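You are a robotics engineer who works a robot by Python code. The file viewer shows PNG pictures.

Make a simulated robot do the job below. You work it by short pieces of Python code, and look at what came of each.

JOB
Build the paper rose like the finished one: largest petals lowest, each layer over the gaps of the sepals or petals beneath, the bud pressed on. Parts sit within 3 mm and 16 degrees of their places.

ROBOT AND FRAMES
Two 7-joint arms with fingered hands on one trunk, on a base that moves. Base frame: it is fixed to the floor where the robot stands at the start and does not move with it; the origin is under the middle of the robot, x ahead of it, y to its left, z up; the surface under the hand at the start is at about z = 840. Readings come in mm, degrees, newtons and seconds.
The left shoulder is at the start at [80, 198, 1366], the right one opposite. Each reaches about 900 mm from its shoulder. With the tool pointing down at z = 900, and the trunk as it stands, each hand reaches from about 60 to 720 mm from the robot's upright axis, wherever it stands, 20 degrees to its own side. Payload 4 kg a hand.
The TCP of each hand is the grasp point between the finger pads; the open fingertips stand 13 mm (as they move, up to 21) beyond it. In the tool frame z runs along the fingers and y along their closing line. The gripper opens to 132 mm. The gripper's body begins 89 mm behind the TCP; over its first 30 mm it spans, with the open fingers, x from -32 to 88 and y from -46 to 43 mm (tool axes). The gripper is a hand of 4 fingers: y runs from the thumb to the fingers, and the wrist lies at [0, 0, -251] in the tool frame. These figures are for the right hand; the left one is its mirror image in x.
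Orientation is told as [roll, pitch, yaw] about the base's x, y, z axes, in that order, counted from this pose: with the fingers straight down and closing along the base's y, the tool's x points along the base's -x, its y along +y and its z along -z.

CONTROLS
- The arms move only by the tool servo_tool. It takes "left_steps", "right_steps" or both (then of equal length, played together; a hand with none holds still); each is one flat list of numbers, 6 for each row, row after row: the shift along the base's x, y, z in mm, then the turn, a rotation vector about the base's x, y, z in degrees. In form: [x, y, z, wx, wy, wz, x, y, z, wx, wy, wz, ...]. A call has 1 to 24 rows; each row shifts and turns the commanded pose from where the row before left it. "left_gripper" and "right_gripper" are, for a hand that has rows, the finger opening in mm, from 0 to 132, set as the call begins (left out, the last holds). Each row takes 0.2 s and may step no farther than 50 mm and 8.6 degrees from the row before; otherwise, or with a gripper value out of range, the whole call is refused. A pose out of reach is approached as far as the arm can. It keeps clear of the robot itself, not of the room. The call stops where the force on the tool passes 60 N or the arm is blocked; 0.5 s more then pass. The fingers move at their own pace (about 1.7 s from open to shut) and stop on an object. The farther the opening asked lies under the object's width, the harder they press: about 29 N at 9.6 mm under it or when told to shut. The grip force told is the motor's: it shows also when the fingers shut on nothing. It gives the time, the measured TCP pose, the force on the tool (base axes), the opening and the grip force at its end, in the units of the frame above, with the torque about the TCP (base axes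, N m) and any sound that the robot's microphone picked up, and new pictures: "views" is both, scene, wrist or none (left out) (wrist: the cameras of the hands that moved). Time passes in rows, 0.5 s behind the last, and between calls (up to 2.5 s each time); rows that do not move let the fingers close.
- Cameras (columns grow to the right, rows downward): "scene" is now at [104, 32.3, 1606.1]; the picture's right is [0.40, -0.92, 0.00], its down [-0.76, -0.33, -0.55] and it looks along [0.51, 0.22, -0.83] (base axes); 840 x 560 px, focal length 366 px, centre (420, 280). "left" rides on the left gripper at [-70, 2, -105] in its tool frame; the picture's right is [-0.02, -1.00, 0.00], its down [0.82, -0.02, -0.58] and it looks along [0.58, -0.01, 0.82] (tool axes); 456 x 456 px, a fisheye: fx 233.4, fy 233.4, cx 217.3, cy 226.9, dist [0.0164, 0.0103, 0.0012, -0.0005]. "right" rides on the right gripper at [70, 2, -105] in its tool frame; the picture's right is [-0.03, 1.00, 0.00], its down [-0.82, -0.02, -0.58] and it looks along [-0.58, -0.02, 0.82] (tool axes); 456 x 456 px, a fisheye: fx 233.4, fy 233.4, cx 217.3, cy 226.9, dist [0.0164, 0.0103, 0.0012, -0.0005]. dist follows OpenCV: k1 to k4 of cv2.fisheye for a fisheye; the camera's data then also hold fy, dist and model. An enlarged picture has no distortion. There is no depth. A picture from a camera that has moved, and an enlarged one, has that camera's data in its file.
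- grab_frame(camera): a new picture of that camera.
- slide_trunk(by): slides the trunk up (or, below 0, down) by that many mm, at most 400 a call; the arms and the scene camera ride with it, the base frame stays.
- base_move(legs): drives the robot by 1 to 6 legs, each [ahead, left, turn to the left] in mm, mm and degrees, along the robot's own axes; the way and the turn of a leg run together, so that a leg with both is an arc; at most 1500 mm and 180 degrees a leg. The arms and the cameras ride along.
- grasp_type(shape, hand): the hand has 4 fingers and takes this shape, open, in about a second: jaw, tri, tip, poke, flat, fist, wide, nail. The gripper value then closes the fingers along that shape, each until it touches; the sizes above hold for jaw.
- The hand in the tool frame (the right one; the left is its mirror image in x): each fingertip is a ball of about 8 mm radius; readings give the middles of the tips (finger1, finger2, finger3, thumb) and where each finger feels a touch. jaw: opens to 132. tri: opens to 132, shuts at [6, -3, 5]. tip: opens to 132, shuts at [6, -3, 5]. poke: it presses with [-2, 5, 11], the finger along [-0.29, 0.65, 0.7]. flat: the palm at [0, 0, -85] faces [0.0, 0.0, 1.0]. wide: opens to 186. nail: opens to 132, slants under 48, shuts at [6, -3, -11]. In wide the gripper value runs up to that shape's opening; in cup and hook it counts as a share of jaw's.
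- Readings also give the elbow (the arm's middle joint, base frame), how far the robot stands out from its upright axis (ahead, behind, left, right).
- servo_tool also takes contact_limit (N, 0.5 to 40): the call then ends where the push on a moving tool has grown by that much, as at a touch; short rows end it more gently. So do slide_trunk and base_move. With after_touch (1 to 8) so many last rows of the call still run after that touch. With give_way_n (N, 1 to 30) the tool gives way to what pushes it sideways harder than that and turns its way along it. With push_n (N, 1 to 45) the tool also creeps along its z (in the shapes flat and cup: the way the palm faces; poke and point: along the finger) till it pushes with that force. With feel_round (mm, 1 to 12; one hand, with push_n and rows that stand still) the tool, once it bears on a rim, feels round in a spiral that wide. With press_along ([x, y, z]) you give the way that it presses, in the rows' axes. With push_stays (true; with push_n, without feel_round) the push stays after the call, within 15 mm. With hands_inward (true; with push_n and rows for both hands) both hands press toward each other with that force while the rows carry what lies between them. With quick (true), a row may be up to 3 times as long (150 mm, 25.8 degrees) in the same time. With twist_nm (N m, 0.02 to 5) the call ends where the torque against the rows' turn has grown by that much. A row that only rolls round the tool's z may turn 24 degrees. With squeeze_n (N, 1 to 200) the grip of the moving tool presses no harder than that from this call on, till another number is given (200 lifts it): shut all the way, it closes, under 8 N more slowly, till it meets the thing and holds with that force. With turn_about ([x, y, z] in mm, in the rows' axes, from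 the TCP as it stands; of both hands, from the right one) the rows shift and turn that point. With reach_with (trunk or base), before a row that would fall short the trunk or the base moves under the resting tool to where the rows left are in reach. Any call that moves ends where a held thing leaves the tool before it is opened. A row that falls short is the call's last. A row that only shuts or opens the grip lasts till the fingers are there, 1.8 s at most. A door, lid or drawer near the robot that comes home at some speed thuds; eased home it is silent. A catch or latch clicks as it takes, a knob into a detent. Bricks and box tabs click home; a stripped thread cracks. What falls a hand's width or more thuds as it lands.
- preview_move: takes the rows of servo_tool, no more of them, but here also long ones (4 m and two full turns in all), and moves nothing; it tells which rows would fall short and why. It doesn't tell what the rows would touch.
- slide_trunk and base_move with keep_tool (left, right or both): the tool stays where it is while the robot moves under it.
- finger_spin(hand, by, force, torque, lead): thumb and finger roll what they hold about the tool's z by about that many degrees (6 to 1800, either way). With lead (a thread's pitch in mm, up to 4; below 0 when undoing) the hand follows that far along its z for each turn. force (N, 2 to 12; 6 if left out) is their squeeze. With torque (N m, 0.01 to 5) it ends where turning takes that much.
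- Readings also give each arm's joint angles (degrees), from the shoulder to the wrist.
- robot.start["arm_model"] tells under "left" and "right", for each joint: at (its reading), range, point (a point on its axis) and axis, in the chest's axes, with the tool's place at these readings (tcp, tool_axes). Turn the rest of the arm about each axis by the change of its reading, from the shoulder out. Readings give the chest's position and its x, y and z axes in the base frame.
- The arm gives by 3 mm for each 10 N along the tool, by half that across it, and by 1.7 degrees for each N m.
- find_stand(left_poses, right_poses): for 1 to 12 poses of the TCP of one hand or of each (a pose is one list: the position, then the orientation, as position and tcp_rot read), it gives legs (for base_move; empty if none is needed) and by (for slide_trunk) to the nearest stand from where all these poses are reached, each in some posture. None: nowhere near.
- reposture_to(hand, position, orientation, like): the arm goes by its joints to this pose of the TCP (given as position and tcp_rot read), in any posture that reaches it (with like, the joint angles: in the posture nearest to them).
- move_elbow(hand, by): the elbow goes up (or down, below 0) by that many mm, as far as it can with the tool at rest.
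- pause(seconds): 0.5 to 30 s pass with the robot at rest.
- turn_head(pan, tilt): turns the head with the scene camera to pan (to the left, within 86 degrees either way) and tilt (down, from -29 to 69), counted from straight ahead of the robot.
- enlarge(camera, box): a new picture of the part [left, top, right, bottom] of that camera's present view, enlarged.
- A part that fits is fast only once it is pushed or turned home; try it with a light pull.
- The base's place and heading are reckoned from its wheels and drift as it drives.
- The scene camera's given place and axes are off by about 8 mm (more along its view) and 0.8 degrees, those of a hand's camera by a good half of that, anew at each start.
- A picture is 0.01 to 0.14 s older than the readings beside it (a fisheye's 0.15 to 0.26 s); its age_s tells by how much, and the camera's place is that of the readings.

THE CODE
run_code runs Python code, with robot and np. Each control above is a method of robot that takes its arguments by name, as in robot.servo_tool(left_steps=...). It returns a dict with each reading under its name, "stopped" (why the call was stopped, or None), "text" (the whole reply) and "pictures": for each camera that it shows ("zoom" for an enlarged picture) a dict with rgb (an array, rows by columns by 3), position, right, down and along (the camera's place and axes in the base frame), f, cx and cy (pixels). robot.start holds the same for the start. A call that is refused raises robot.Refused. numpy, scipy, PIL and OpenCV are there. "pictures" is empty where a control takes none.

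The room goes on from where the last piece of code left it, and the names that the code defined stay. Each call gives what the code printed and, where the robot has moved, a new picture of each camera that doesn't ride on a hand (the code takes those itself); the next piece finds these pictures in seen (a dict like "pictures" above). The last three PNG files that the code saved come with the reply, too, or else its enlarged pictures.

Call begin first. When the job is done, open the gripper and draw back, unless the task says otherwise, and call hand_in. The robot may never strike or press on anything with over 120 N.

Request:
begin()

```text
The code runs in /workdir/runs/start0.
t: 0.0
left_position: [350.9, 399.0, 986.6]
left_tcp_rot: [0.1, 0.0, 0.1]
left_ft_force: [-0.1, 0.7, 0.0]
left_moment: [-0.01, -0.01, -0.05]
left_grip_width: 131.9
left_grip_force: 0.0
left_shape: jaw
left_fingertips: [[-17.9, 73.4, 4.6], [18.4, 74.8, 5.0], [17.3, -73.6, 5.1], [-18.1, -73.5, 6.2]]
left_joint angles: [36.5, -39.7, 86.7, 66.9, 62.1, -150.4, 115.6]
left_elbow: [110.6, 218.9, 1149.5]
right_position: [627.7, 33.8, 1106.1]
right_tcp_rot: [0.0, 0.0, 0.0]
right_ft_force: [-0.7, -0.1, 0.0]
right_moment: [0.0, 0.01, 0.03]
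right_grip_width: 132.0
right_grip_force: 0.0
right_shape: jaw
right_fingertips: [[18.2, 73.5, 4.8], [-18.2, 74.8, 5.4], [-17.7, -74.6, 4.9], [18.1, -74.6, 4.9]]
right_joint angles: [-22.8, 48.5, 33.9, 31.6, 117.5, 150.8, 50.3]
right_elbow: [354.5, -85.1, 1269.3]
trunk travel left (down, up): [-776.0, 64.0]
robot x, y, heading: [-0.3, 0.2, -0.1]
stands out: [688.0, 275.0, 481.0, 285.0]
chest position: [3.8, 1.8, 1366.9]
chest axes: [[1.0, 0.0, -0.0024], [0.0, 1.0, -0.0011], [0.0024, 0.0011, 1.0]]
head pan, tilt: [23.5, 56.2]
at 0 s; pictures: scene
```

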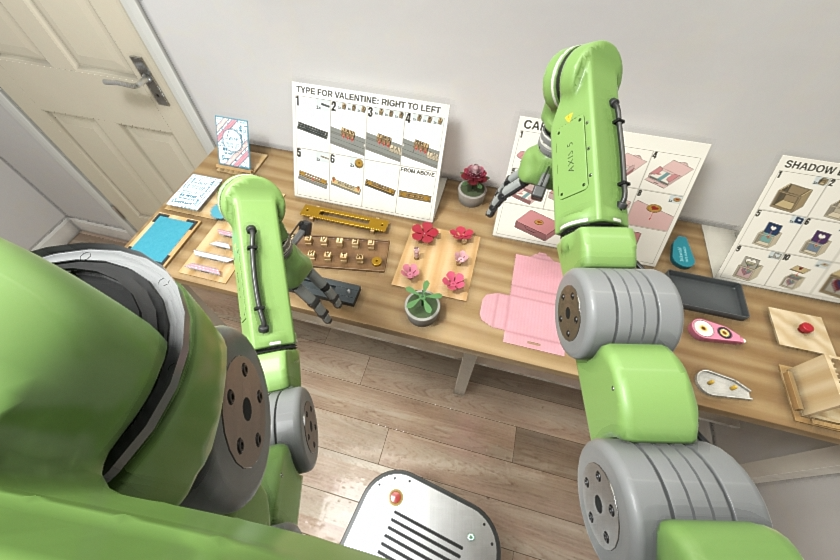

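```python
print(robot.start.keys())
from PIL import Image
def save(p,name):
    Image.fromarray(p['rgb']).save(name)
r=robot.enlarge(camera='scene',box=[380,200,500,340]); save(r['pictures']['zoom'],'a.png'); z1=r['pictures']['zoom']
print(r['text'])
r=robot.enlarge(camera='scene',box=[440,150,510,220]); save(r['pictures']['zoom'],'b.png'); z2=r['pictures']['zoom']
print({k:v for k,v in z1.items() if k!='rgb'}, z1['rgb'].shape)
print(robot.start['arm_model'])
```

```text
dict_keys(['stopped', 'text', 't', 'left_position', 'left_tcp_rot', 'left_ft_force', 'left_moment', 'left_grip_width', 'left_grip_force', 'left_shape', 'left_fingertips', 'left_joint angles', 'left_elbow', 'right_position', 'right_tcp_rot', 'right_ft_force', 'right_moment', 'right_grip_width', 'right_grip_force', 'right_shape', 'right_fingertips', 'right_joint angles', 'right_elbow', 'trunk travel left (down, up)', 'robot x, y, heading', 'stands out', 'chest position', 'chest axes', 'head pan, tilt', 'pictures', 'arm_model'])
4.00 times; it has an f, cx and cy of its own
{'position': array([ 104. ,   32.3, 1606.1]), 'right': array([ 3.991e-01, -9.169e-01,  1.000e-04]), 'down': array([-0.7636, -0.3324, -0.5535]), 'along': array([ 0.5075,  0.2209, -0.8328]), 'f': 1464.2, 'cx': 340.0, 'cy': 320.0, 'age_s': 0.105} (560, 840, 3)
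{'left': {'at': [36.53, -39.72, 86.66, 66.93, 62.11, -150.38, 115.56], 'range': [[-107.0, 107.0], [-66.0, 124.0], [-26.0, 95.0], [2.0, 147.0], [-164.0, 164.0], [-164.0, 164.0], [-172.0, 172.0]], 'point': [[76.5, 195.9, 100.6], [76.8, 196.0, 0.5], [-9.2, 132.3, -128.9], [109.4, 220.1, -216.9], [192.8, 281.9, -210.0], [345.1, 394.8, -125.6], [345.4, 395.0, -195.6]], 'axis': [[-0.0024, -0.0011, 1.0], [0.5953, -0.8035, 0.0005], [0.5953, -0.8035, 0.0005], [0.5953, -0.8035, 0.0005], [-0.7338, -0.5439, -0.4071], [-0.3765, -0.7827, 0.4957], [-0.0048, -0.0035, 1.0]], 'slides': [False, False, False, False, False, False, False], 'tcp': [346.3, 395.6, -376.9], 'tool_axes': [[-1.0, 0.0006, -0.0048], [0.0006, 1.0, 0.0035], [0.0048, 0.0035, -1.0]]}, 'right': {'at': [-22.84, 48.53, 33.88, 31.56, 117.46, 150.85, 50.31], 'range': [[-107.0, 107.0], [-66.0, 124.0], [-26.0, 95.0], [2.0, 147.0], [-164.0, 164.0], [-164.0, 164.0], [-172.0, 172.0]], 'point': [[76.5, -199.1, 100.2], [76.8, -199.0, 0.1], [193.0, -150.1, -110.8], [350.8, -83.6, -96.8], [446.5, -43.3, -89.8], [621.0, 30.1, -5.0], [621.3, 30.3, -75.0]], 'axis': [[0.0024, 0.0011, -1.0], [0.3881, -0.9216, -0.0001], [0.3881, -0.9216, -0.0001], [0.3881, -0.9216, -0.0001], [0.8412, 0.3542, 0.4086], [0.5551, 0.667, -0.4969], [0.004, 0.0015, -1.0]], 'slides': [False, False, False, False, False, False, False], 'tcp': [622.0, 30.5, -256.3], 'tool_axes': [[-1.0, 0.0002, -0.004], [0.0002, 1.0, 0.0015], [0.004, 0.0015, -1.0]]}}
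at 0 s; pictures: a.png, b.png
```

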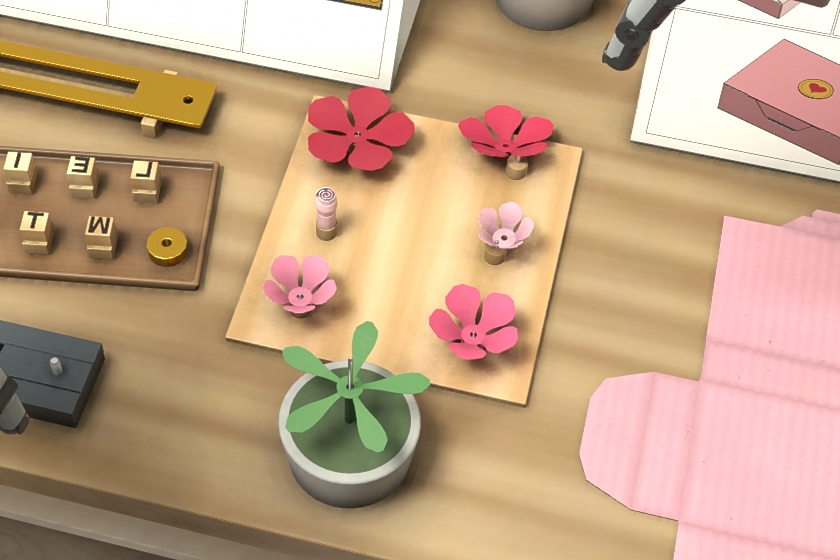

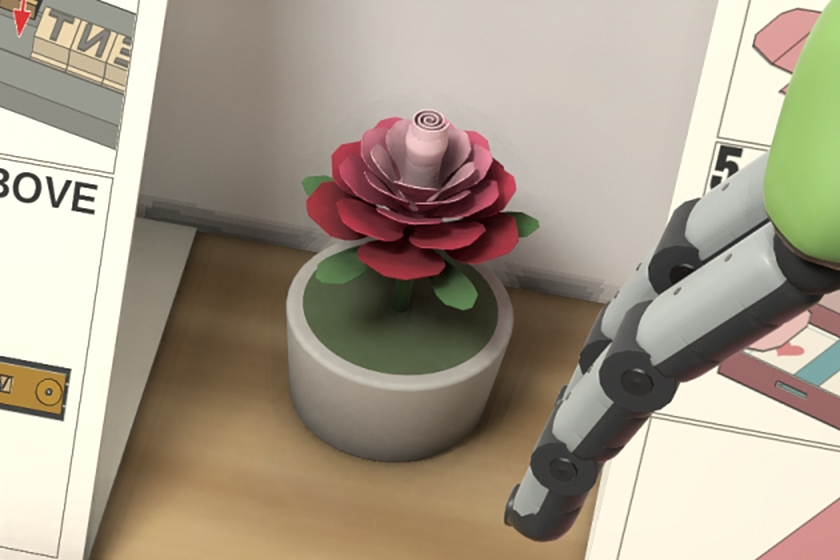

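```python
r=robot.enlarge(camera='scene',box=[395,255,455,330]); save(r['pictures']['zoom'],'a.png'); z3=r['pictures']['zoom']
print(r['text'])
r=robot.enlarge(camera='scene',box=[400,215,480,268]); save(r['pictures']['zoom'],'b.png'); z4=r['pictures']['zoom']
print(r['text'])
r=robot.enlarge(camera='scene',box=[395,248,485,308]); save(r['pictures']['zoom'],'c.png'); z5=r['pictures']['zoom']
print(r['text'])
def ray(p,u,v):
    d=p['along']+p['right']*(u-p['cx'])/p['f']+p['down']*(v-p['cy'])/p['f']
    return d/np.linalg.norm(d)
def hit(p,u,v,z):
    d=ray(p,u,v); return p['position']+d*(z-p['position'][2])/d[2]
for n,(u,v) in dict(c1=(228,338),c2=(526,403),c3=(582,148),c4=(314,97)).items(): print(n,hit(z1,u,v,845))
for n,(u,v) in dict(bud=(326,235),p2=(517,173),p5=(494,258),pot=(350,455)).items(): print(n,hit(z1,u,v,845))
print(hit(z2,395,400,840))
```

```text
7.47 times; it has an f, cx and cy of its own
10.50 times; it has an f, cx and cy of its own
9.33 times; it has an f, cx and cy of its own
c1 [527.86088551 292.41682967 845.        ]
c2 [557.50247609 107.67519918 845.        ]
c3 [761.40694959 139.76288548 845.        ]
c4 [731.0897482  324.95029936 845.        ]
bud [624.92984392 268.95973598 845.        ]
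p2 [723.29229162 172.75747573 845.        ]
p5 [651.12347359 162.57902607 845.        ]
pot [482.74613666 190.74081692 845.        ]
[890.69539841 208.38186654 840.        ]
at 0 s; pictures: a.png, b.png, c.png
```

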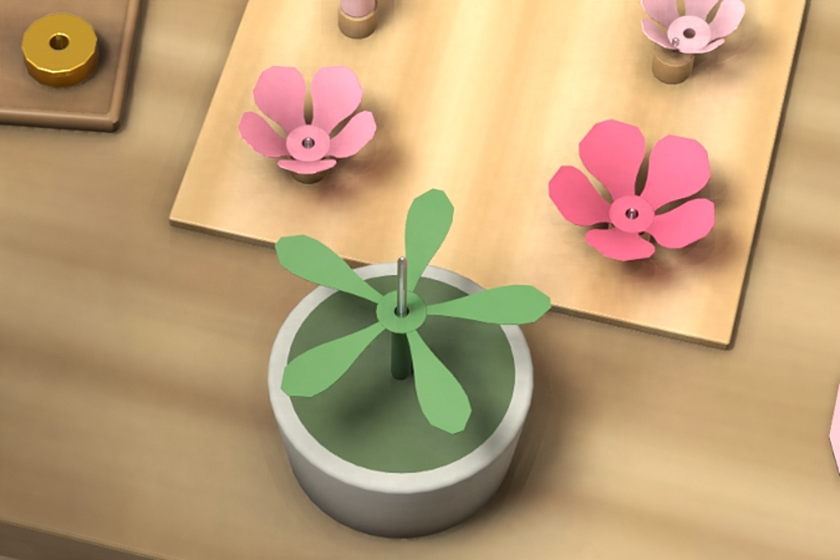

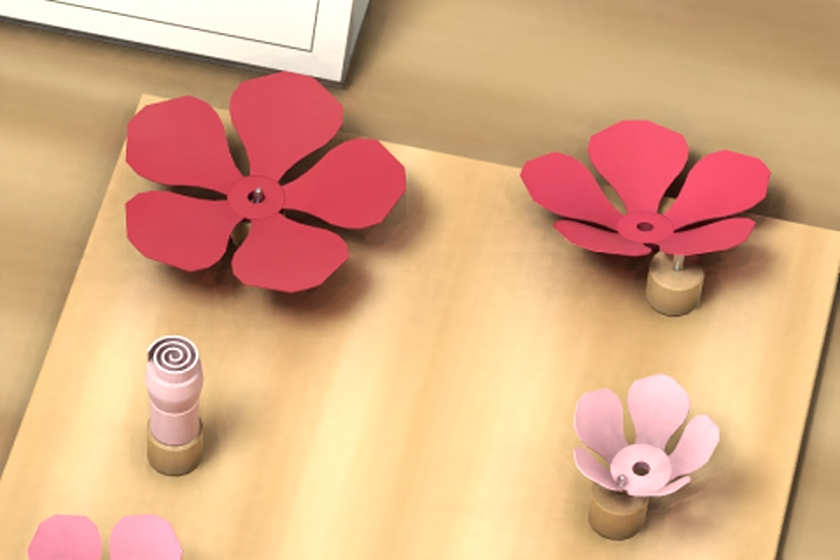

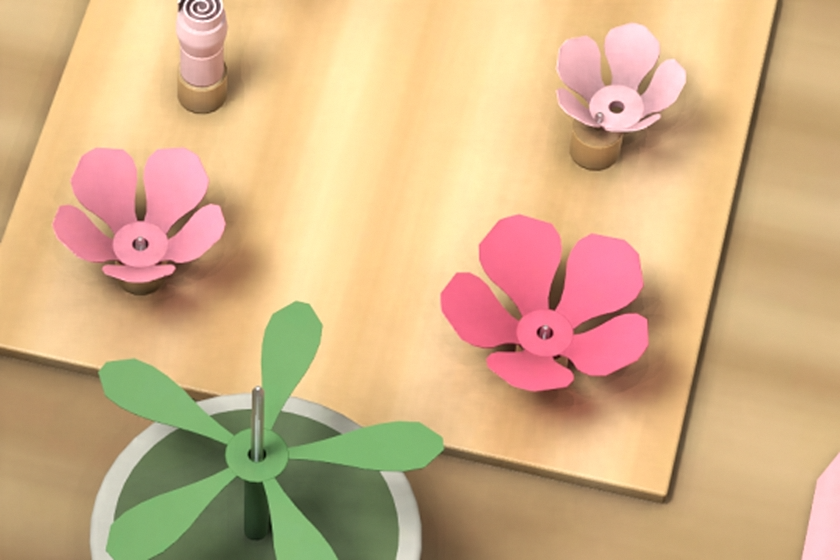

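```python
from scipy.spatial.transform import Rotation as Rot
import cv2
R0=np.diag([-1.,1,-1])
def Rm(rpy): return Rot.from_euler('xyz',rpy,degrees=True).as_matrix()@R0
def rpy(R): return Rot.from_matrix(R@R0.T).as_euler('xyz',degrees=True)
S=dict(robot.start)
def upd(r):
    for k,v in r.items():
        if k not in('pictures','text'): S[k]=v
    return r
def pose(h): return np.array(S[h+'_position'],float), Rm(S[h+'_tcp_rot'])
def rows_to(h,p=None,R=None,step=40,ang=7.5,n=None):
    p0,Ra=pose(h)
    p=p0 if p is None else np.array(p,float); R=Ra if R is None else R
    d=p-p0; w=Rot.from_matrix(R@Ra.T).as_rotvec(degrees=True)
    n=n or max(1,int(np.ceil(np.linalg.norm(d)/step)),int(np.ceil(np.linalg.norm(w)/ang)))
    return [list(d/n)+list(w/n)]*n
def flat(rows): return [float(x) for r in rows for x in r]
def brief(h):
    print(h,S[h+'_position'],S[h+'_tcp_rot'],'F',S[h+'_ft_force'],'w',S[h+'_grip_width'],'gf',S[h+'_grip_force'],'stop',S.get('stopped'),'t',S['t'])
def move(h,p=None,R=None,g=None,step=40,ang=7.5,quiet=False,**kw):
    rows=rows_to(h,p,R,step,ang)
    while rows:
        a={h+'_steps':flat(rows[:24])}; rows=rows[24:]
        if g is not None: a[h+'_gripper']=g
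        r=upd(robot.servo_tool(**a,**kw))
        if r['stopped']: break
    if not quiet: brief(h)
    return r
def prev(h,p=None,R=None):
    r=robot.preview_move(**{h+'_steps':flat(rows_to(h,p,R,n=12))}); print(r['text']); return r
r=robot.grab_frame(camera='left'); save(r['pictures']['left'],'a.png'); print({k:v for k,v in r['pictures']['left'].items() if k!='rgb'}); print(r['text'])
r=robot.grab_frame(camera='right'); save(r['pictures']['right'],'b.png'); print({k:v for k,v in r['pictures']['right'].items() if k!='rgb'})
```

```text
{'position': array([ 420. ,  400.1, 1091.2]), 'right': array([ 0.0241, -0.9997, -0.0016]), 'down': array([-0.8156, -0.0206,  0.5783]), 'along': array([-0.5782, -0.0126, -0.8159]), 'f': 233.4, 'cx': 217.3, 'cy': 226.9, 'fy': 233.4, 'dist': array([ 0.0164,  0.0103,  0.0012, -0.0005]), 'model': 'fisheye', 'age_s': 0.179}
taken
{'position': array([ 557.7,   35.1, 1210.7]), 'right': array([ 0.0254,  0.9997, -0.0016]), 'down': array([ 0.8164, -0.0198,  0.5771]), 'along': array([ 0.5769, -0.016 , -0.8166]), 'f': 233.4, 'cx': 217.3, 'cy': 226.9, 'fy': 233.4, 'dist': array([ 0.0164,  0.0103,  0.0012, -0.0005]), 'model': 'fisheye', 'age_s': 0.16}
at 0 s; pictures: a.png, b.png
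```

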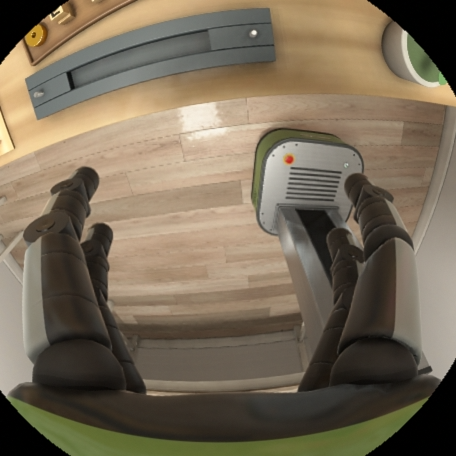

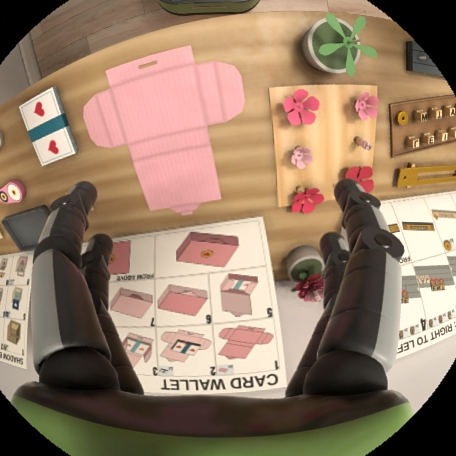

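```python
def ray(p,u,v):
    if p.get('model')=='fisheye':
        K=np.array([[p['f'],0,p['cx']],[0,p['fy'],p['cy']],[0,0,1]])
        x,y=cv2.fisheye.undistortPoints(np.array([[[u,v]]],float),K,np.array(p['dist'],float))[0,0]
    else: x,y=(u-p['cx'])/p['f'],(v-p['cy'])/p['f']
    d=p['along']+p['right']*x+p['down']*y
    return d/np.linalg.norm(d)
def proj(p,X):
    X=np.atleast_2d(np.array(X,float))-p['position']
    c=np.stack([X@p['right'],X@p['down'],X@p['along']],1)
    if p.get('model')=='fisheye':
        r=np.hypot(c[:,0],c[:,1]); th=np.arctan2(r,c[:,2]); k=p['dist']
        td=th*(1+k[0]*th**2+k[1]*th**4+k[2]*th**6+k[3]*th**8)
        return np.stack([p['cx']+p['f']*td*c[:,0]/r,p['cy']+p['fy']*td*c[:,1]/r],1)
    return np.stack([p['cx']+p['f']*c[:,0]/c[:,2],p['cy']+p['f']*c[:,1]/c[:,2]],1)
def grab(cam):
    return robot.grab_frame(camera=cam)['pictures'][cam]
def zoom(cam,box,name=None):
    p=robot.enlarge(camera=cam,box=[int(round(b)) for b in box])['pictures']['zoom']
    p['cam']=cam
    if cam!='scene': p['tcp']=pose(cam)
    if name: save(p,name)
    return p
def zoom_at(cam,X,half,name=None,fr=None):
    fr=fr or grab(cam)
    u,v=proj(fr,X)[0]
    return zoom(cam,[u-half,v-half,u+half,v+half],name)
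move('right',[610,215,1040],Rm([0,0,0]))
f=grab('right'); save(f,'a.png')
A1=zoom_at('right',[720,180,870],38,'b.png',f)
A2=zoom_at('right',[650,165,870],38,'c.png',f)
print({k:v for k,v in A1.items() if k!='rgb'},A1['rgb'].shape)
```

```text
right [610.6, 174.2, 1053.9] [-0.1, 0.1, 0.0] F [-0.2, 1.1, -0.3] w 132.0 gf 0.0 stop None t 1.5
{'position': array([ 542.1,  175.5, 1160.1]), 'right': array([ 0.0275,  0.9997, -0.0024]), 'down': array([ 0.8167, -0.0211,  0.5767]), 'along': array([ 0.5764, -0.0177, -0.8169]), 'f': 1364.7, 'cx': 186.8, 'cy': 318.3, 'age_s': 0.165, 'cam': 'right', 'tcp': (array([ 610.6,  174.2, 1053.9]), array([[-9.99998477e-01, -3.04617110e-06, -1.74532571e-03],
       [-2.11758237e-22,  9.99998477e-01, -1.74532837e-03],
       [ 1.74532837e-03, -1.74532571e-03, -9.99996954e-01]]))} (456, 456, 3)
at 2 s; pictures: scene, a.png, b.png, c.png
```

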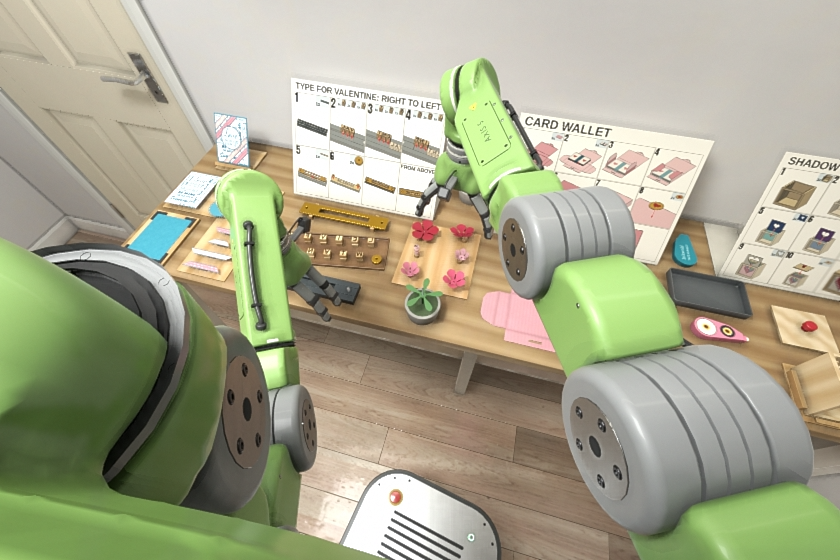

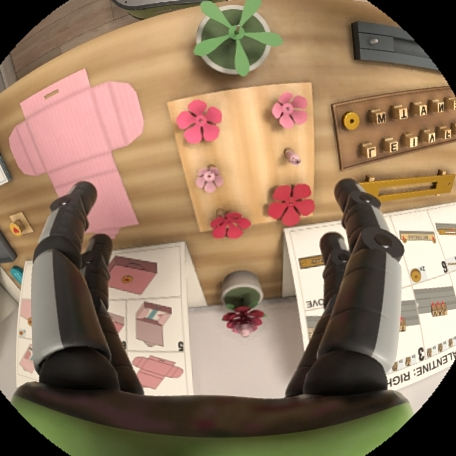

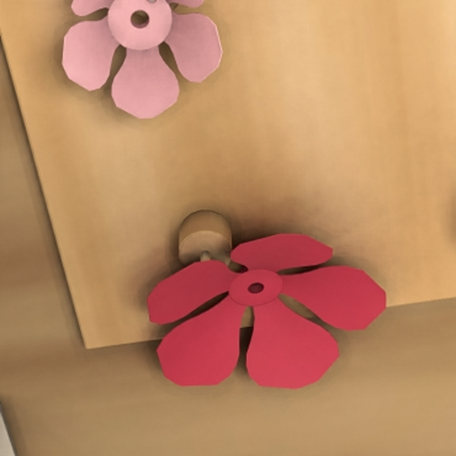

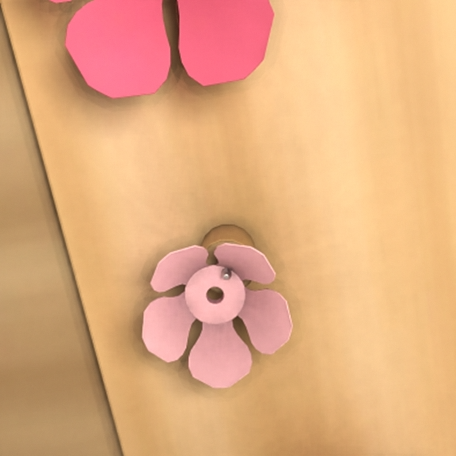

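```python
A3=zoom_at('right',[490,195,930],50,'a.png',f)
A4=zoom_at('right',[870,205,930],38,'b.png',f)
move('right',[380,-160,1100],Rm([0,0,0]))
move('left',[351,399,1060],Rm([0,0,0]))
print(hit(robot.start['pictures']['scene'],461,391,0))
r=upd(robot.base_move(legs=[[110,150,0]])); print(r['text'])
```

```text
Traceback (most recent call last):
  File "code5", line 2, in <module>
    A3=zoom_at('right',[490,195,930],50,'a.png',f)
  File "code4", line 28, in zoom_at
    return zoom(cam,[u-half,v-half,u+half,v+half],name)
  File "code4", line 20, in zoom
    p=robot.enlarge(camera=cam,box=[int(round(b)) for b in box])['pictures']['zoom']
      ~~~~~~~~~~~~~^^^^^^^^^^^^^^^^^^^^^^^^^^^^^^^^^^^^^^^^^^^^^
Refused: -22 is not a number from 0 to 456
at 2 s; pictures: none, as the robot has not moved
```

```python
def zoom_at(cam,X,half,name=None,fr=None):
    fr=fr or grab(cam)
    u,v=proj(fr,X)[0]
    H,W=fr['rgb'].shape[:2]
    u=np.clip(u,half,W-half); v=np.clip(v,half,H-half)
    return zoom(cam,[u-half,v-half,u+half,v+half],name)
A3=zoom_at('right',[490,195,930],50,'a.png',f)
A4=zoom_at('right',[870,205,930],38,'b.png',f)
move('right',[380,-160,1100],Rm([0,0,0]))
move('left',[351,399,1060],Rm([0,0,0]))
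print(hit(robot.start['pictures']['scene'],461,391,0))
r=upd(robot.base_move(legs=[[110,150,0]])); print(r['text'])
```

```text
right [478.7, -20.2, 1080.1] [0.0, 0.1, 0.0] F [0.0, -0.1, 0.1] w 132.0 gf 0.0 stop None t 3.8
left [353.5, 399.2, 1061.8] [0.3, -0.4, 0.0] F [-0.3, 0.0, -0.3] w 131.9 gf 0.1 stop None t 4.8
[618.61838561  60.19148898   0.        ]
t: 7.0
left_position: [466.4, 555.6, 1058.3]
left_tcp_rot: [0.2, -0.4, 0.2]
left_ft_force: [-1.0, -0.2, -1.3]
left_moment: [-0.04, 0.04, 0.0]
left_grip_width: 131.9
left_grip_force: 0.0
left_shape: jaw
left_fingertips: [[-17.9, 73.4, 4.6], [18.4, 74.8, 5.0], [17.3, -73.6, 5.1], [-18.1, -73.5, 6.2]]
left_joint angles: [36.6, -41.0, 96.2, 63.0, 71.9, -161.4, 125.2]
left_elbow: [232.8, 381.7, 1200.3]
right_position: [593.3, 136.9, 1080.1]
right_tcp_rot: [-0.1, 0.0, 0.1]
right_ft_force: [-0.4, 0.5, -1.2]
right_moment: [0.02, -0.02, -0.02]
right_grip_width: 132.0
right_grip_force: 0.0
right_shape: jaw
right_fingertips: [[18.2, 73.5, 4.8], [-18.2, 74.8, 5.4], [-17.7, -74.6, 4.9], [18.1, -74.6, 4.9]]
right_joint angles: [-24.1, -8.4, 83.3, 43.6, 104.7, 165.0, 38.8]
right_elbow: [328.7, 17.2, 1221.7]
trunk travel left (down, up): [-803.0, 37.0]
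robot x, y, heading: [112.5, 152.9, 0.5]
stands out: [539.0, 275.0, 484.0, 284.0]
chest position: [116.8, 155.9, 1392.9]
chest axes: [[1.0, 0.0039, -0.0027], [-0.0039, 1.0, -0.0021], [0.0027, 0.0021, 1.0]]
head pan, tilt: [23.5, 56.2]
at 7 s; pictures: scene, a.png, b.png
```

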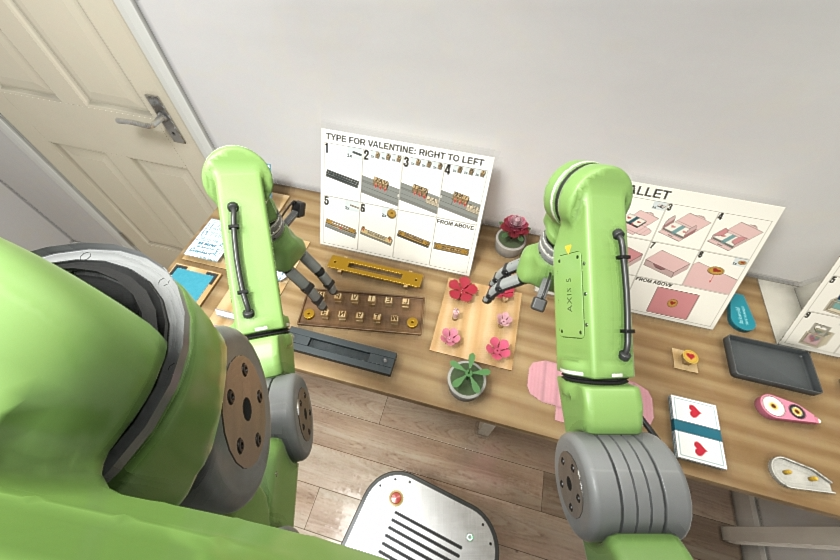

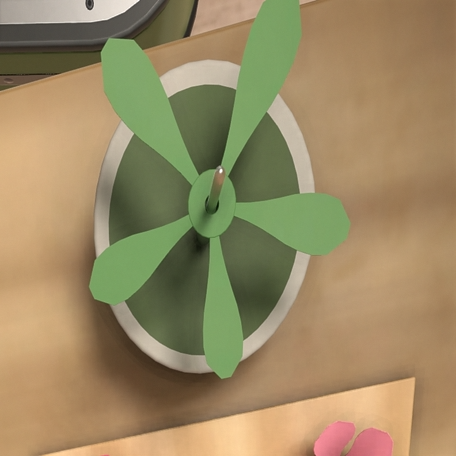

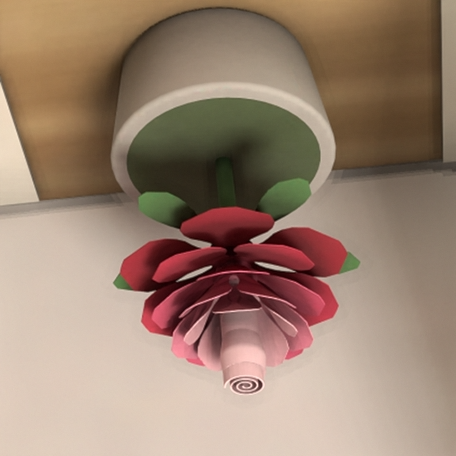

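```python
for p,y in [([490,195,960],0),([720,290,880],0),([720,180,870],0),([490,195,960],90),([720,290,880],90),([490,195,960],180),([490,195,960],-40)]:
    print('left',p,y); prev('left',p,Rm([0,0,y]))
for sh in ['tip','tri','nail','jaw']:
    r=upd(robot.grasp_type(shape=sh,hand='left')); print(sh,r['left_grip_width'],r['left_fingertips'])
    for g in [80,50,30,10]:
        r=upd(robot.servo_tool(left_steps=[0]*6,left_gripper=g)); print('  ',g,r['left_grip_width'],r['left_fingertips'],r['left_position'])
        if g==30: save(grab('left'),sh+'.png')
im=np.hstack([np.array(Image.open(s+'.png')) for s in ['tip','tri','nail','jaw']]); Image.fromarray(im).save('a.png')
```

```text
left [490, 195, 960] 0
left hand would fall short: row 1, 2, 3, 4, 5, 6, 7, 8, 9, 10, 11, 12 (row 1: the arm would meet the robot's body; short by 27.0 mm and 0.0 degrees; another posture of the arm reaches the last pose; with reach_with the robot looks for a place from which the rows are in reach)
left fingertips at the last pose, as now bent (base frame): [[506.0, 266.0, 958.0], [470.0, 266.0, 958.0], [470.0, 118.0, 958.0], [506.0, 118.0, 958.0]]
left [720, 290, 880] 0
every row is in reach
left fingertips at the last pose, as now bent (base frame): [[735.0, 362.0, 878.0], [699.0, 362.0, 877.0], [699.0, 214.0, 877.0], [735.0, 214.0, 877.0]]
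left [720, 180, 870] 0
left hand would fall short: row 11, 12 (row 11: the arm would meet the other arm; short by 20.0 mm and 0.0 degrees; the last pose is in reach with the trunk moved by -100.0 mm; with reach_with the robot looks for a place from which the rows are in reach)
left fingertips at the last pose, as now bent (base frame): [[735.0, 252.0, 868.0], [699.0, 252.0, 868.0], [699.0, 104.0, 868.0], [735.0, 104.0, 868.0]]
left [490, 195, 960] 90
left hand would fall short: row 1, 2, 3, 4, 5, 6, 7, 8, 9, 10, 11, 12 (row 1: the arm would meet the robot's body; short by 27.0 mm and 7.0 degrees; another posture of the arm reaches the last pose; with reach_with the robot looks for a place from which the rows are in reach)
left fingertips at the last pose, as now bent (base frame): [[414.0, 210.0, 958.0], [414.0, 174.0, 958.0], [562.0, 174.0, 958.0], [562.0, 210.0, 958.0]]
left [720, 290, 880] 90
left hand would fall short: row 7, 8, 9, 10, 11, 12 (row 7: joint 3, 7 at its end (1 is at the shoulder); short by 4.0 mm and 1.0 degrees; another posture of the arm reaches the last pose; with reach_with the robot looks for a place from which the rows are in reach)
left fingertips at the last pose, as now bent (base frame): [[643.0, 306.0, 878.0], [643.0, 270.0, 877.0], [791.0, 270.0, 877.0], [791.0, 306.0, 877.0]]
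left [490, 195, 960] 180
left hand would fall short: row 1, 2, 3, 4, 5, 6, 7, 8, 9, 10, 11, 12 (row 1: the arm would meet the robot's body; short by 27.0 mm and 13.0 degrees; another posture of the arm reaches the last pose; with reach_with the robot looks for a place from which the rows are in reach)
left fingertips at the last pose, as now bent (base frame): [[470.0, 118.0, 958.0], [506.0, 118.0, 958.0], [506.0, 266.0, 958.0], [470.0, 266.0, 958.0]]
left [490, 195, 960] -40
left hand would fall short: row 1, 2, 3, 4, 5, 6, 7, 8, 9, 10, 11, 12 (row 1: the arm would meet the robot's body; short by 27.0 mm and 3.0 degrees; another posture of the arm reaches the last pose; with reach_with the robot looks for a place from which the rows are in reach)
left fingertips at the last pose, as now bent (base frame): [[549.0, 237.0, 958.0], [522.0, 260.0, 958.0], [427.0, 147.0, 957.0], [454.0, 124.0, 958.0]]
tip 131.9 [[-17.9, 73.4, 4.6], [18.4, 74.8, 5.0], [17.3, -73.6, 5.1], [-18.1, -73.5, 6.2]]
   80 79.9 [[-18.4, 46.5, 5.0], [17.9, 46.3, 4.7], [18.4, -48.4, 4.6], [-17.6, -47.9, 5.2]] [463.9, 554.1, 1060.2]
   50 48.9 [[-17.8, 31.6, 5.2], [18.4, 31.7, 5.3], [17.6, -32.3, 4.9], [-18.6, -32.8, 5.3]] [463.9, 554.0, 1060.5]
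   30 27.9 [[-17.8, 21.1, 5.0], [17.8, 21.3, 5.1], [18.0, -21.2, 4.5], [-18.3, -21.6, 4.9]] [463.9, 554.0, 1060.5]
   10 9.6 [[-18.7, 6.7, 3.3], [17.7, 8.9, 3.1], [17.8, -8.0, 1.8], [-18.8, -8.9, 3.1]] [463.9, 554.0, 1060.5]
tri 121.8 [[-17.6, 72.2, 5.5], [17.7, 72.3, 4.6], [17.6, -72.8, 5.0], [-17.9, -72.8, 5.0]]
   80 80.2 [[-18.0, 48.1, 6.3], [18.2, 46.2, 5.7], [18.2, -47.0, 6.3], [-17.4, -49.0, 5.4]] [463.9, 554.0, 1060.5]
   50 50.6 [[-17.5, 33.3, 5.1], [17.7, 33.4, 4.7], [17.7, -32.5, 4.9], [-18.5, -33.1, 4.8]] [463.9, 554.0, 1060.5]
   30 29.2 [[-18.7, 22.3, 5.3], [17.7, 22.6, 4.5], [18.1, -22.3, 5.0], [-18.1, -21.6, 4.3]] [463.9, 554.0, 1060.5]
   10 8.5 [[-17.9, 6.9, 3.2], [18.0, 7.7, 2.9], [18.2, -6.7, 2.7], [-17.7, -9.0, 4.1]] [463.9, 554.0, 1060.5]
nail 120.6 [[-18.1, 72.9, 6.4], [18.4, 73.0, 5.8], [18.3, -72.5, 4.9], [-17.6, -73.1, 5.2]]
   80 79.9 [[-18.1, 48.1, 5.3], [18.1, 47.7, 4.4], [18.2, -48.0, 4.6], [-17.8, -48.2, 4.8]] [463.9, 554.0, 1060.5]
   50 49.7 [[-17.7, 31.9, -10.1], [17.9, 32.1, -10.3], [18.0, -32.4, -10.0], [-18.1, -32.5, -8.5]] [463.9, 554.0, 1060.5]
   30 27.2 [[-19.1, 22.2, -9.8], [17.5, 22.1, -11.0], [17.8, -22.8, -11.1], [-17.7, -22.9, -11.2]] [463.9, 554.0, 1060.5]
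   10 9.4 [[-18.1, 10.5, -11.2], [18.2, 12.0, -10.5], [18.4, -11.4, -10.6], [-17.8, -13.4, -11.2]] [463.9, 554.0, 1060.5]
jaw 124.7 [[-18.3, 72.3, 6.1], [17.6, 72.0, 6.0], [17.5, -71.6, 5.7], [-18.1, -73.2, 4.7]]
   80 80.0 [[-17.4, 47.9, 5.3], [18.5, 47.2, 4.7], [18.3, -48.5, 5.0], [-18.2, -48.0, 5.5]] [463.9, 554.0, 1060.5]
   50 49.6 [[-17.4, 33.0, 4.6], [17.7, 32.8, 4.9], [18.2, -32.3, 5.0], [-18.1, -32.4, 5.2]] [463.9, 554.0, 1060.5]
   30 27.2 [[-17.4, 20.4, 5.4], [17.9, 20.9, 4.9], [17.8, -20.6, 4.7], [-17.9, -21.7, 5.1]] [463.9, 554.0, 1060.5]
   10 10.5 [[-18.3, 11.6, 3.9], [18.1, 11.3, 3.6], [18.5, -12.0, 3.6], [-18.3, -11.7, 5.0]] [463.9, 554.0, 1060.5]
at 34 s; pictures: scene, nail.png, jaw.png, a.png
```

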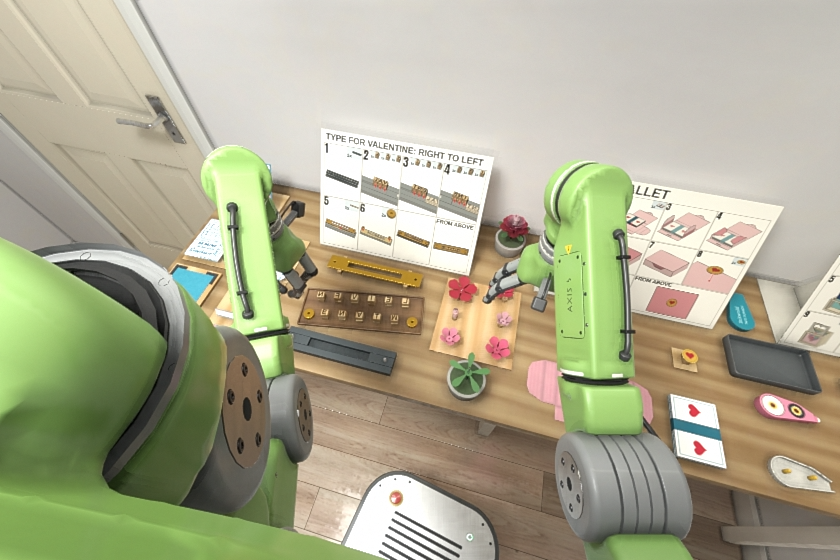

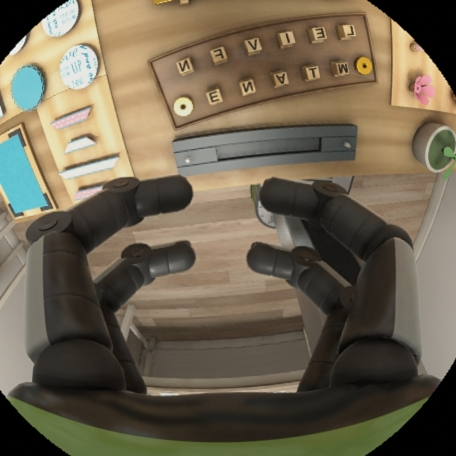

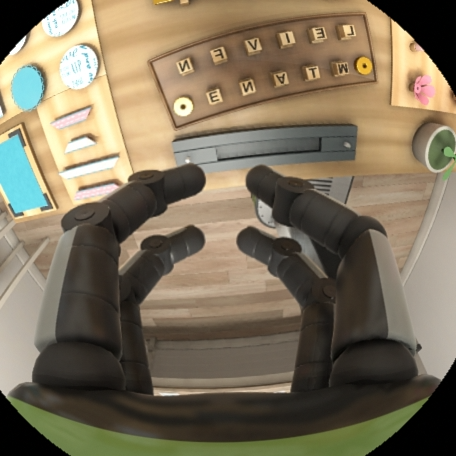

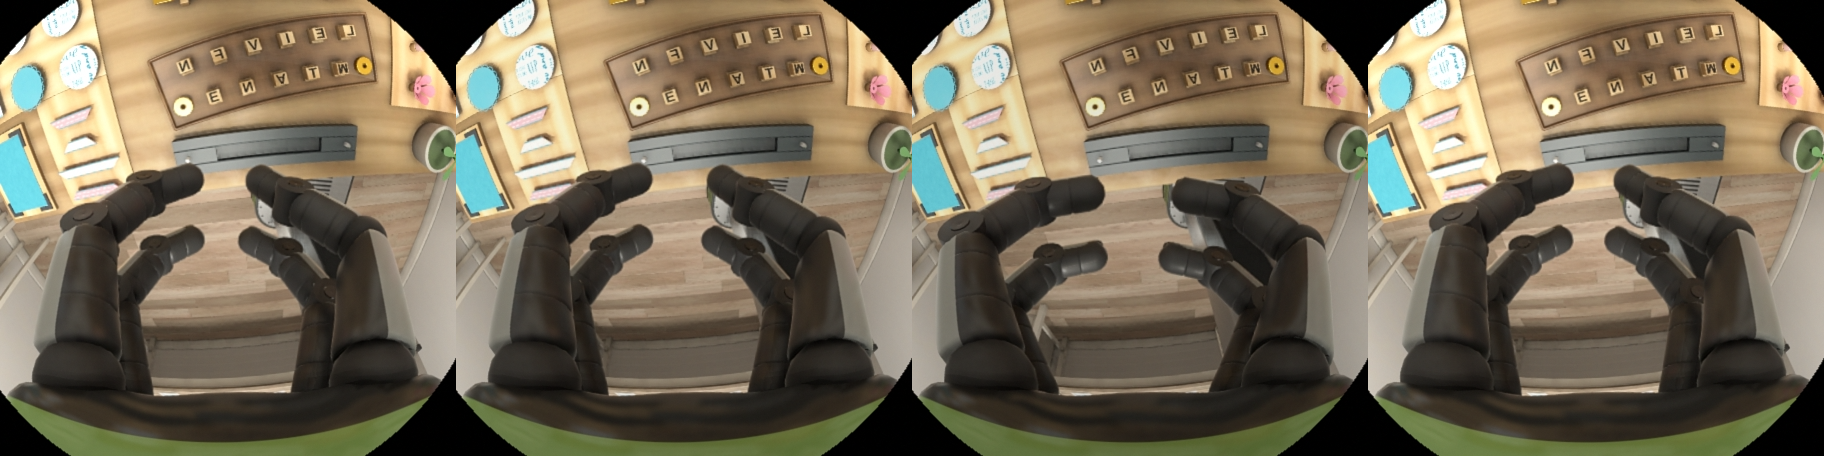

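```python
def tri(obs):
    A=np.zeros((3,3)); b=np.zeros(3)
    for p,u,v in obs:
        d=ray(p,u,v); M=np.eye(3)-np.outer(d,d); A+=M; b+=M@p['position']
    X=np.linalg.solve(A,b)
    res=[np.linalg.norm(np.cross(X-p['position'],ray(p,u,v))) for p,u,v in obs]
    return X.round(2),np.round(res,2)
print('pin tip',tri([(A3,219,168),(z3,402,258)]))
print('sepal hub',tri([(A3,212,205),(z3,402,312)]))
print('L2 hub',tri([(A1,256,288),(z4,646,227)]))
print('L5 hub',tri([(A2,215,295),(z4,641,468)]))
print('ref top',tri([(A4,244,385),(z2,429,120)]))
move('left',[463,554,1000],Rm([0,0,0]),g=132)
upd(robot.slide_trunk(by=0)) if False else None
for p,y in [([490,195,990],0),([490,195,990],90),([490,195,990],-60),([720,290,880],0),([720,290,880],90),([720,290,880],-60),([720,180,870],0),([560,200,1020],0),([450,0,980],60),([450,0,980],90)]:
    print('right',p,y); prev('right',p,Rm([0,0,y]))
```

```text
pin tip (array([489.37, 194.15, 940.28]), array([0.15, 0.15]))
sepal hub (array([490.1 , 194.58, 908.88]), array([0.45, 0.45]))
L2 hub (array([771.87, 191.72, 814.49]), array([3.61, 3.61]))
L5 hub (array([675.2 , 161.29, 839.25]), array([2.47, 2.47]))
ref top (array([858.87, 205.99, 991.7 ]), array([1.4, 1.4]))
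left [462.9, 552.0, 1001.0] [-0.1, 0.0, 0.2] F [0.5, -0.6, -0.2] w 77.2 gf 0.1 stop None t 35.2
right [490, 195, 990] 0
every row is in reach
right fingertips at the last pose, as now bent (base frame): [[471.0, 269.0, 986.0], [507.0, 269.0, 986.0], [507.0, 121.0, 985.0], [471.0, 121.0, 985.0]]
right [490, 195, 990] 90
every row is in reach
right fingertips at the last pose, as now bent (base frame): [[415.0, 177.0, 986.0], [415.0, 213.0, 986.0], [563.0, 213.0, 985.0], [563.0, 177.0, 985.0]]
right [490, 195, 990] -60
every row is in reach
right fingertips at the last pose, as now bent (base frame): [[544.0, 248.0, 986.0], [562.0, 216.0, 986.0], [434.0, 142.0, 985.0], [416.0, 173.0, 985.0]]
right [720, 290, 880] 0
right hand would fall short: row 12 (row 12: the arm is stretched; short by 26.0 mm and 0.0 degrees; the last pose is in reach with the trunk moved by -100.0 mm; with reach_with the robot looks for a place from which the rows are in reach)
right fingertips at the last pose, as now bent (base frame): [[701.0, 364.0, 876.0], [737.0, 364.0, 876.0], [738.0, 216.0, 875.0], [702.0, 216.0, 875.0]]
right [720, 290, 880] 90
right hand would fall short: row 11, 12 (row 11: the arm is stretched; short by 5.0 mm and 1.0 degrees; the last pose is in reach with the trunk moved by -100.0 mm; with reach_with the robot looks for a place from which the rows are in reach)
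right fingertips at the last pose, as now bent (base frame): [[645.0, 272.0, 876.0], [645.0, 308.0, 876.0], [793.0, 308.0, 875.0], [793.0, 272.0, 875.0]]
right [720, 290, 880] -60
right hand would fall short: row 12 (row 12: the arm is stretched; short by 26.0 mm and 5.0 degrees; the last pose is in reach with the trunk moved by -100.0 mm; with reach_with the robot looks for a place from which the rows are in reach)
right fingertips at the last pose, as now bent (base frame): [[774.0, 342.0, 875.0], [793.0, 311.0, 875.0], [665.0, 237.0, 875.0], [646.0, 268.0, 875.0]]
right [720, 180, 870] 0
every row is in reach
right fingertips at the last pose, as now bent (base frame): [[701.0, 253.0, 866.0], [737.0, 253.0, 866.0], [738.0, 105.0, 865.0], [702.0, 105.0, 865.0]]
right [560, 200, 1020] 0
every row is in reach
right fingertips at the last pose, as now bent (base frame): [[541.0, 274.0, 1016.0], [577.0, 274.0, 1016.0], [577.0, 126.0, 1015.0], [541.0, 126.0, 1015.0]]
right [450, 0, 980] 60
every row is in reach
right fingertips at the last pose, as now bent (base frame): [[376.0, 21.0, 975.0], [394.0, 52.0, 975.0], [523.0, -22.0, 975.0], [505.0, -53.0, 975.0]]
right [450, 0, 980] 90
every row is in reach
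right fingertips at the last pose, as now bent (base frame): [[375.0, -19.0, 975.0], [375.0, 17.0, 975.0], [523.0, 17.0, 975.0], [523.0, -19.0, 975.0]]
at 36 s; pictures: scene
```

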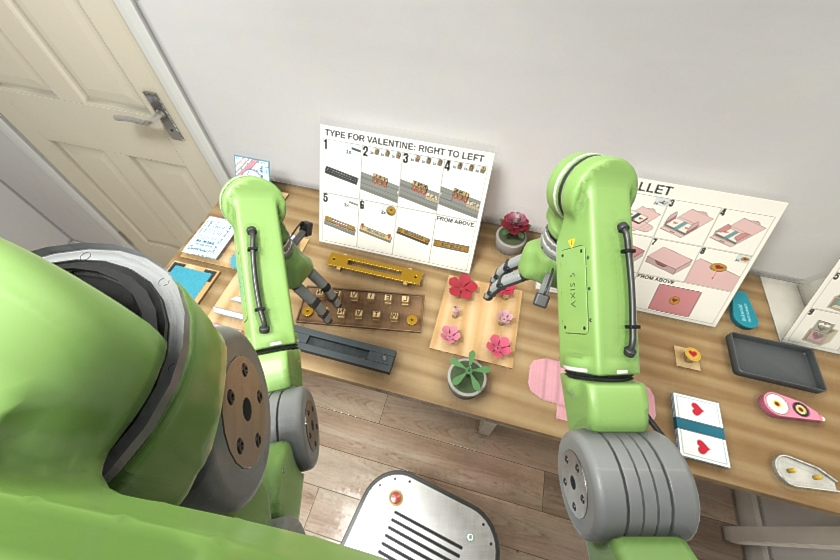

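```python
import pickle
P=dict(pin=[490,195,922],L1=[712,285,865],L2=[730,185,860],L3=[580,150,868],L4=[568,262,868],L5=[655,165,868],bud=[630,268,872])
VIEWS=[]
def still(s=0.6): return upd(robot.pause(seconds=s))
def take(h,parts=P,tiles=True,half=None):
    still()
    f=grab(h); V=dict(h=h,f=f,tcp=pose(h),z={},tiles=[])
    for n,X in parts.items():
        u,v=proj(f,X)[0]
        if 20<u<436 and 20<v<385:
            dist=np.linalg.norm(np.array(X)-f['position'])
            rad={'pin':52,'L1':48,'L2':45,'L3':38,'L4':33,'L5':28,'bud':28}.get(n,40)
            hf=half or max(38,min(100,233*rad/dist))
            try: V['z'][n]=zoom_at(h,X,hf,None,f)
            except robot.Refused as e: print(n,e)
    if tiles:
        for v0 in (20,140,260):
            for u0 in (40,165,290):
                try: V['tiles'].append(zoom(h,[u0,v0,u0+128,v0+128]))
                except robot.Refused as e: pass
    VIEWS.append(V); return V
def mont(ims,name,cols=4,labels=None):
    ims=[i.copy() for i in ims]
    H=max(i.shape[0] for i in ims); W=max(i.shape[1] for i in ims)
    rows=(len(ims)+cols-1)//cols; M=np.zeros((rows*H,min(cols,len(ims))*W,3),np.uint8)
    for k,i in enumerate(ims):
        if labels: cv2.putText(i,str(labels[k]),(5,18),0,0.6,(255,255,0),2)
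        M[k//cols*H:k//cols*H+i.shape[0],k%cols*W:k%cols*W+i.shape[1]]=i
    Image.fromarray(M).save(name)
for p,o in [([600,200,1010],[0,0,0]),([520,190,1010],[0,0,0]),([480,150,1010],[0,-15,30]),([600,120,1000],[0,0,60]),([620,170,990],[0,0,100]),([640,220,990],[0,12,20]),([600,260,1000],[0,0,-45])]:
    move('right',p,Rm(o)); V=take('right'); print(list(V['z']))
mont([V['f']['rgb'] for V in VIEWS],'a.png')
```

```text
right [600.2, 200.7, 1010.5] [-0.2, 0.1, 0.1] F [-0.8, -0.8, 0.3] w 132.0 gf 0.1 stop None t 36.9
['pin', 'L1', 'L2', 'L3', 'L4', 'L5', 'bud']
right [518.2, 189.6, 1008.4] [0.0, -0.1, 0.1] F [-0.4, 0.0, 0.0] w 132.0 gf 0.2 stop None t 39.2
['pin', 'L1', 'L2', 'L3', 'L4', 'L5', 'bud']
right [480.0, 150.9, 1012.2] [0.1, -14.9, 29.9] F [-0.3, 0.0, 0.1] w 132.0 gf 0.1 stop None t 41.9
['pin', 'L1', 'L2', 'L3', 'L4', 'L5', 'bud']
right [601.9, 117.4, 1000.2] [0.2, 0.2, 60.3] F [-0.8, 0.4, -0.3] w 132.0 gf 0.1 stop None t 44.1
['pin', 'L1', 'L2', 'L3', 'L4', 'L5', 'bud']
right [618.7, 170.4, 987.9] [0.2, 0.1, 100.3] F [-0.6, -0.5, 0.1] w 132.0 gf 0.1 stop None t 46.2
['pin', 'L1', 'L2', 'L3', 'L4', 'L5', 'bud']
right [640.1, 219.9, 992.5] [-0.5, 12.2, 19.7] F [0.5, 0.2, -0.2] w 132.0 gf 0.1 stop None t 49.6
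['L1', 'L2', 'L3', 'L4', 'L5', 'bud']
right [600.6, 258.5, 998.5] [0.3, -0.5, -45.2] F [-1.0, -0.7, -0.4] w 132.0 gf 0.1 stop None t 52.6
['pin', 'L1', 'L2', 'L3', 'L4', 'L5', 'bud']
at 53 s; pictures: scene, a.png
```

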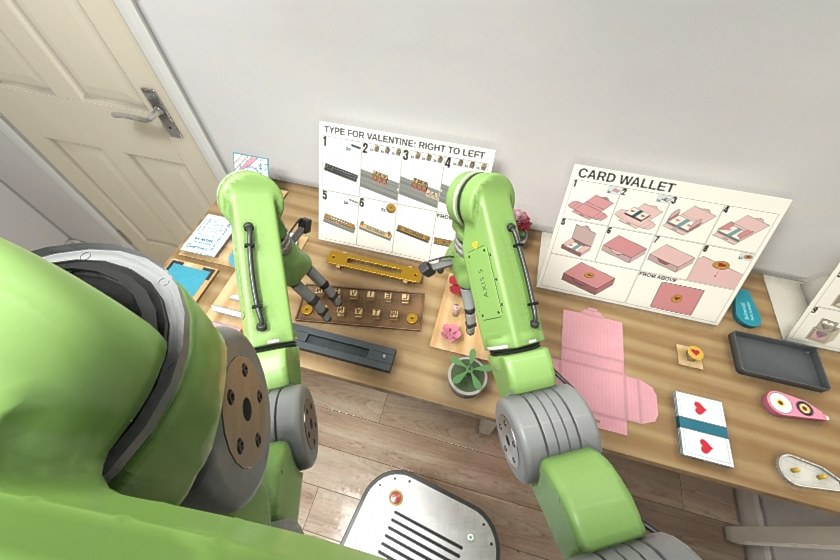

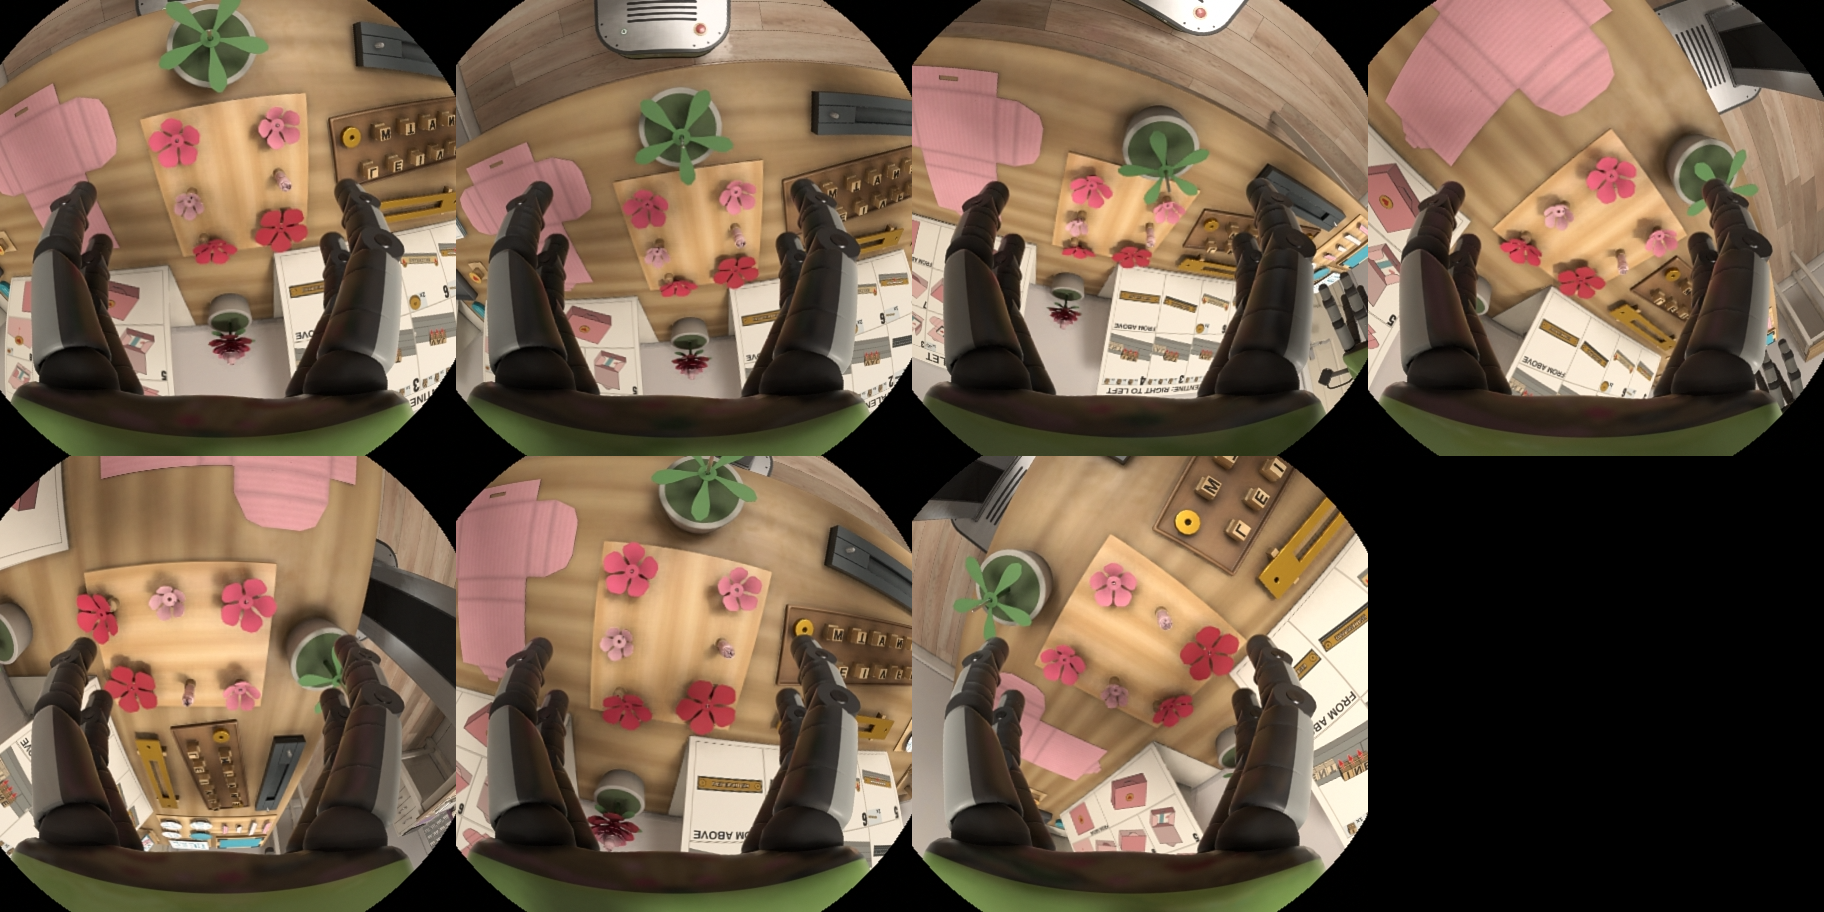

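```python
def show(n,name,idx=None):
    idx=idx or range(len(VIEWS))
    L=[(k,VIEWS[k]['z'][n]['rgb']) for k in idx if n in VIEWS[k]['z']]
    mont([l[1] for l in L],name,labels=[l[0] for l in L])
show('L2','a.png'); show('L5','b.png'); show('L1','c.png')
```

```text
at 53 s; pictures: a.png, b.png, c.png
```

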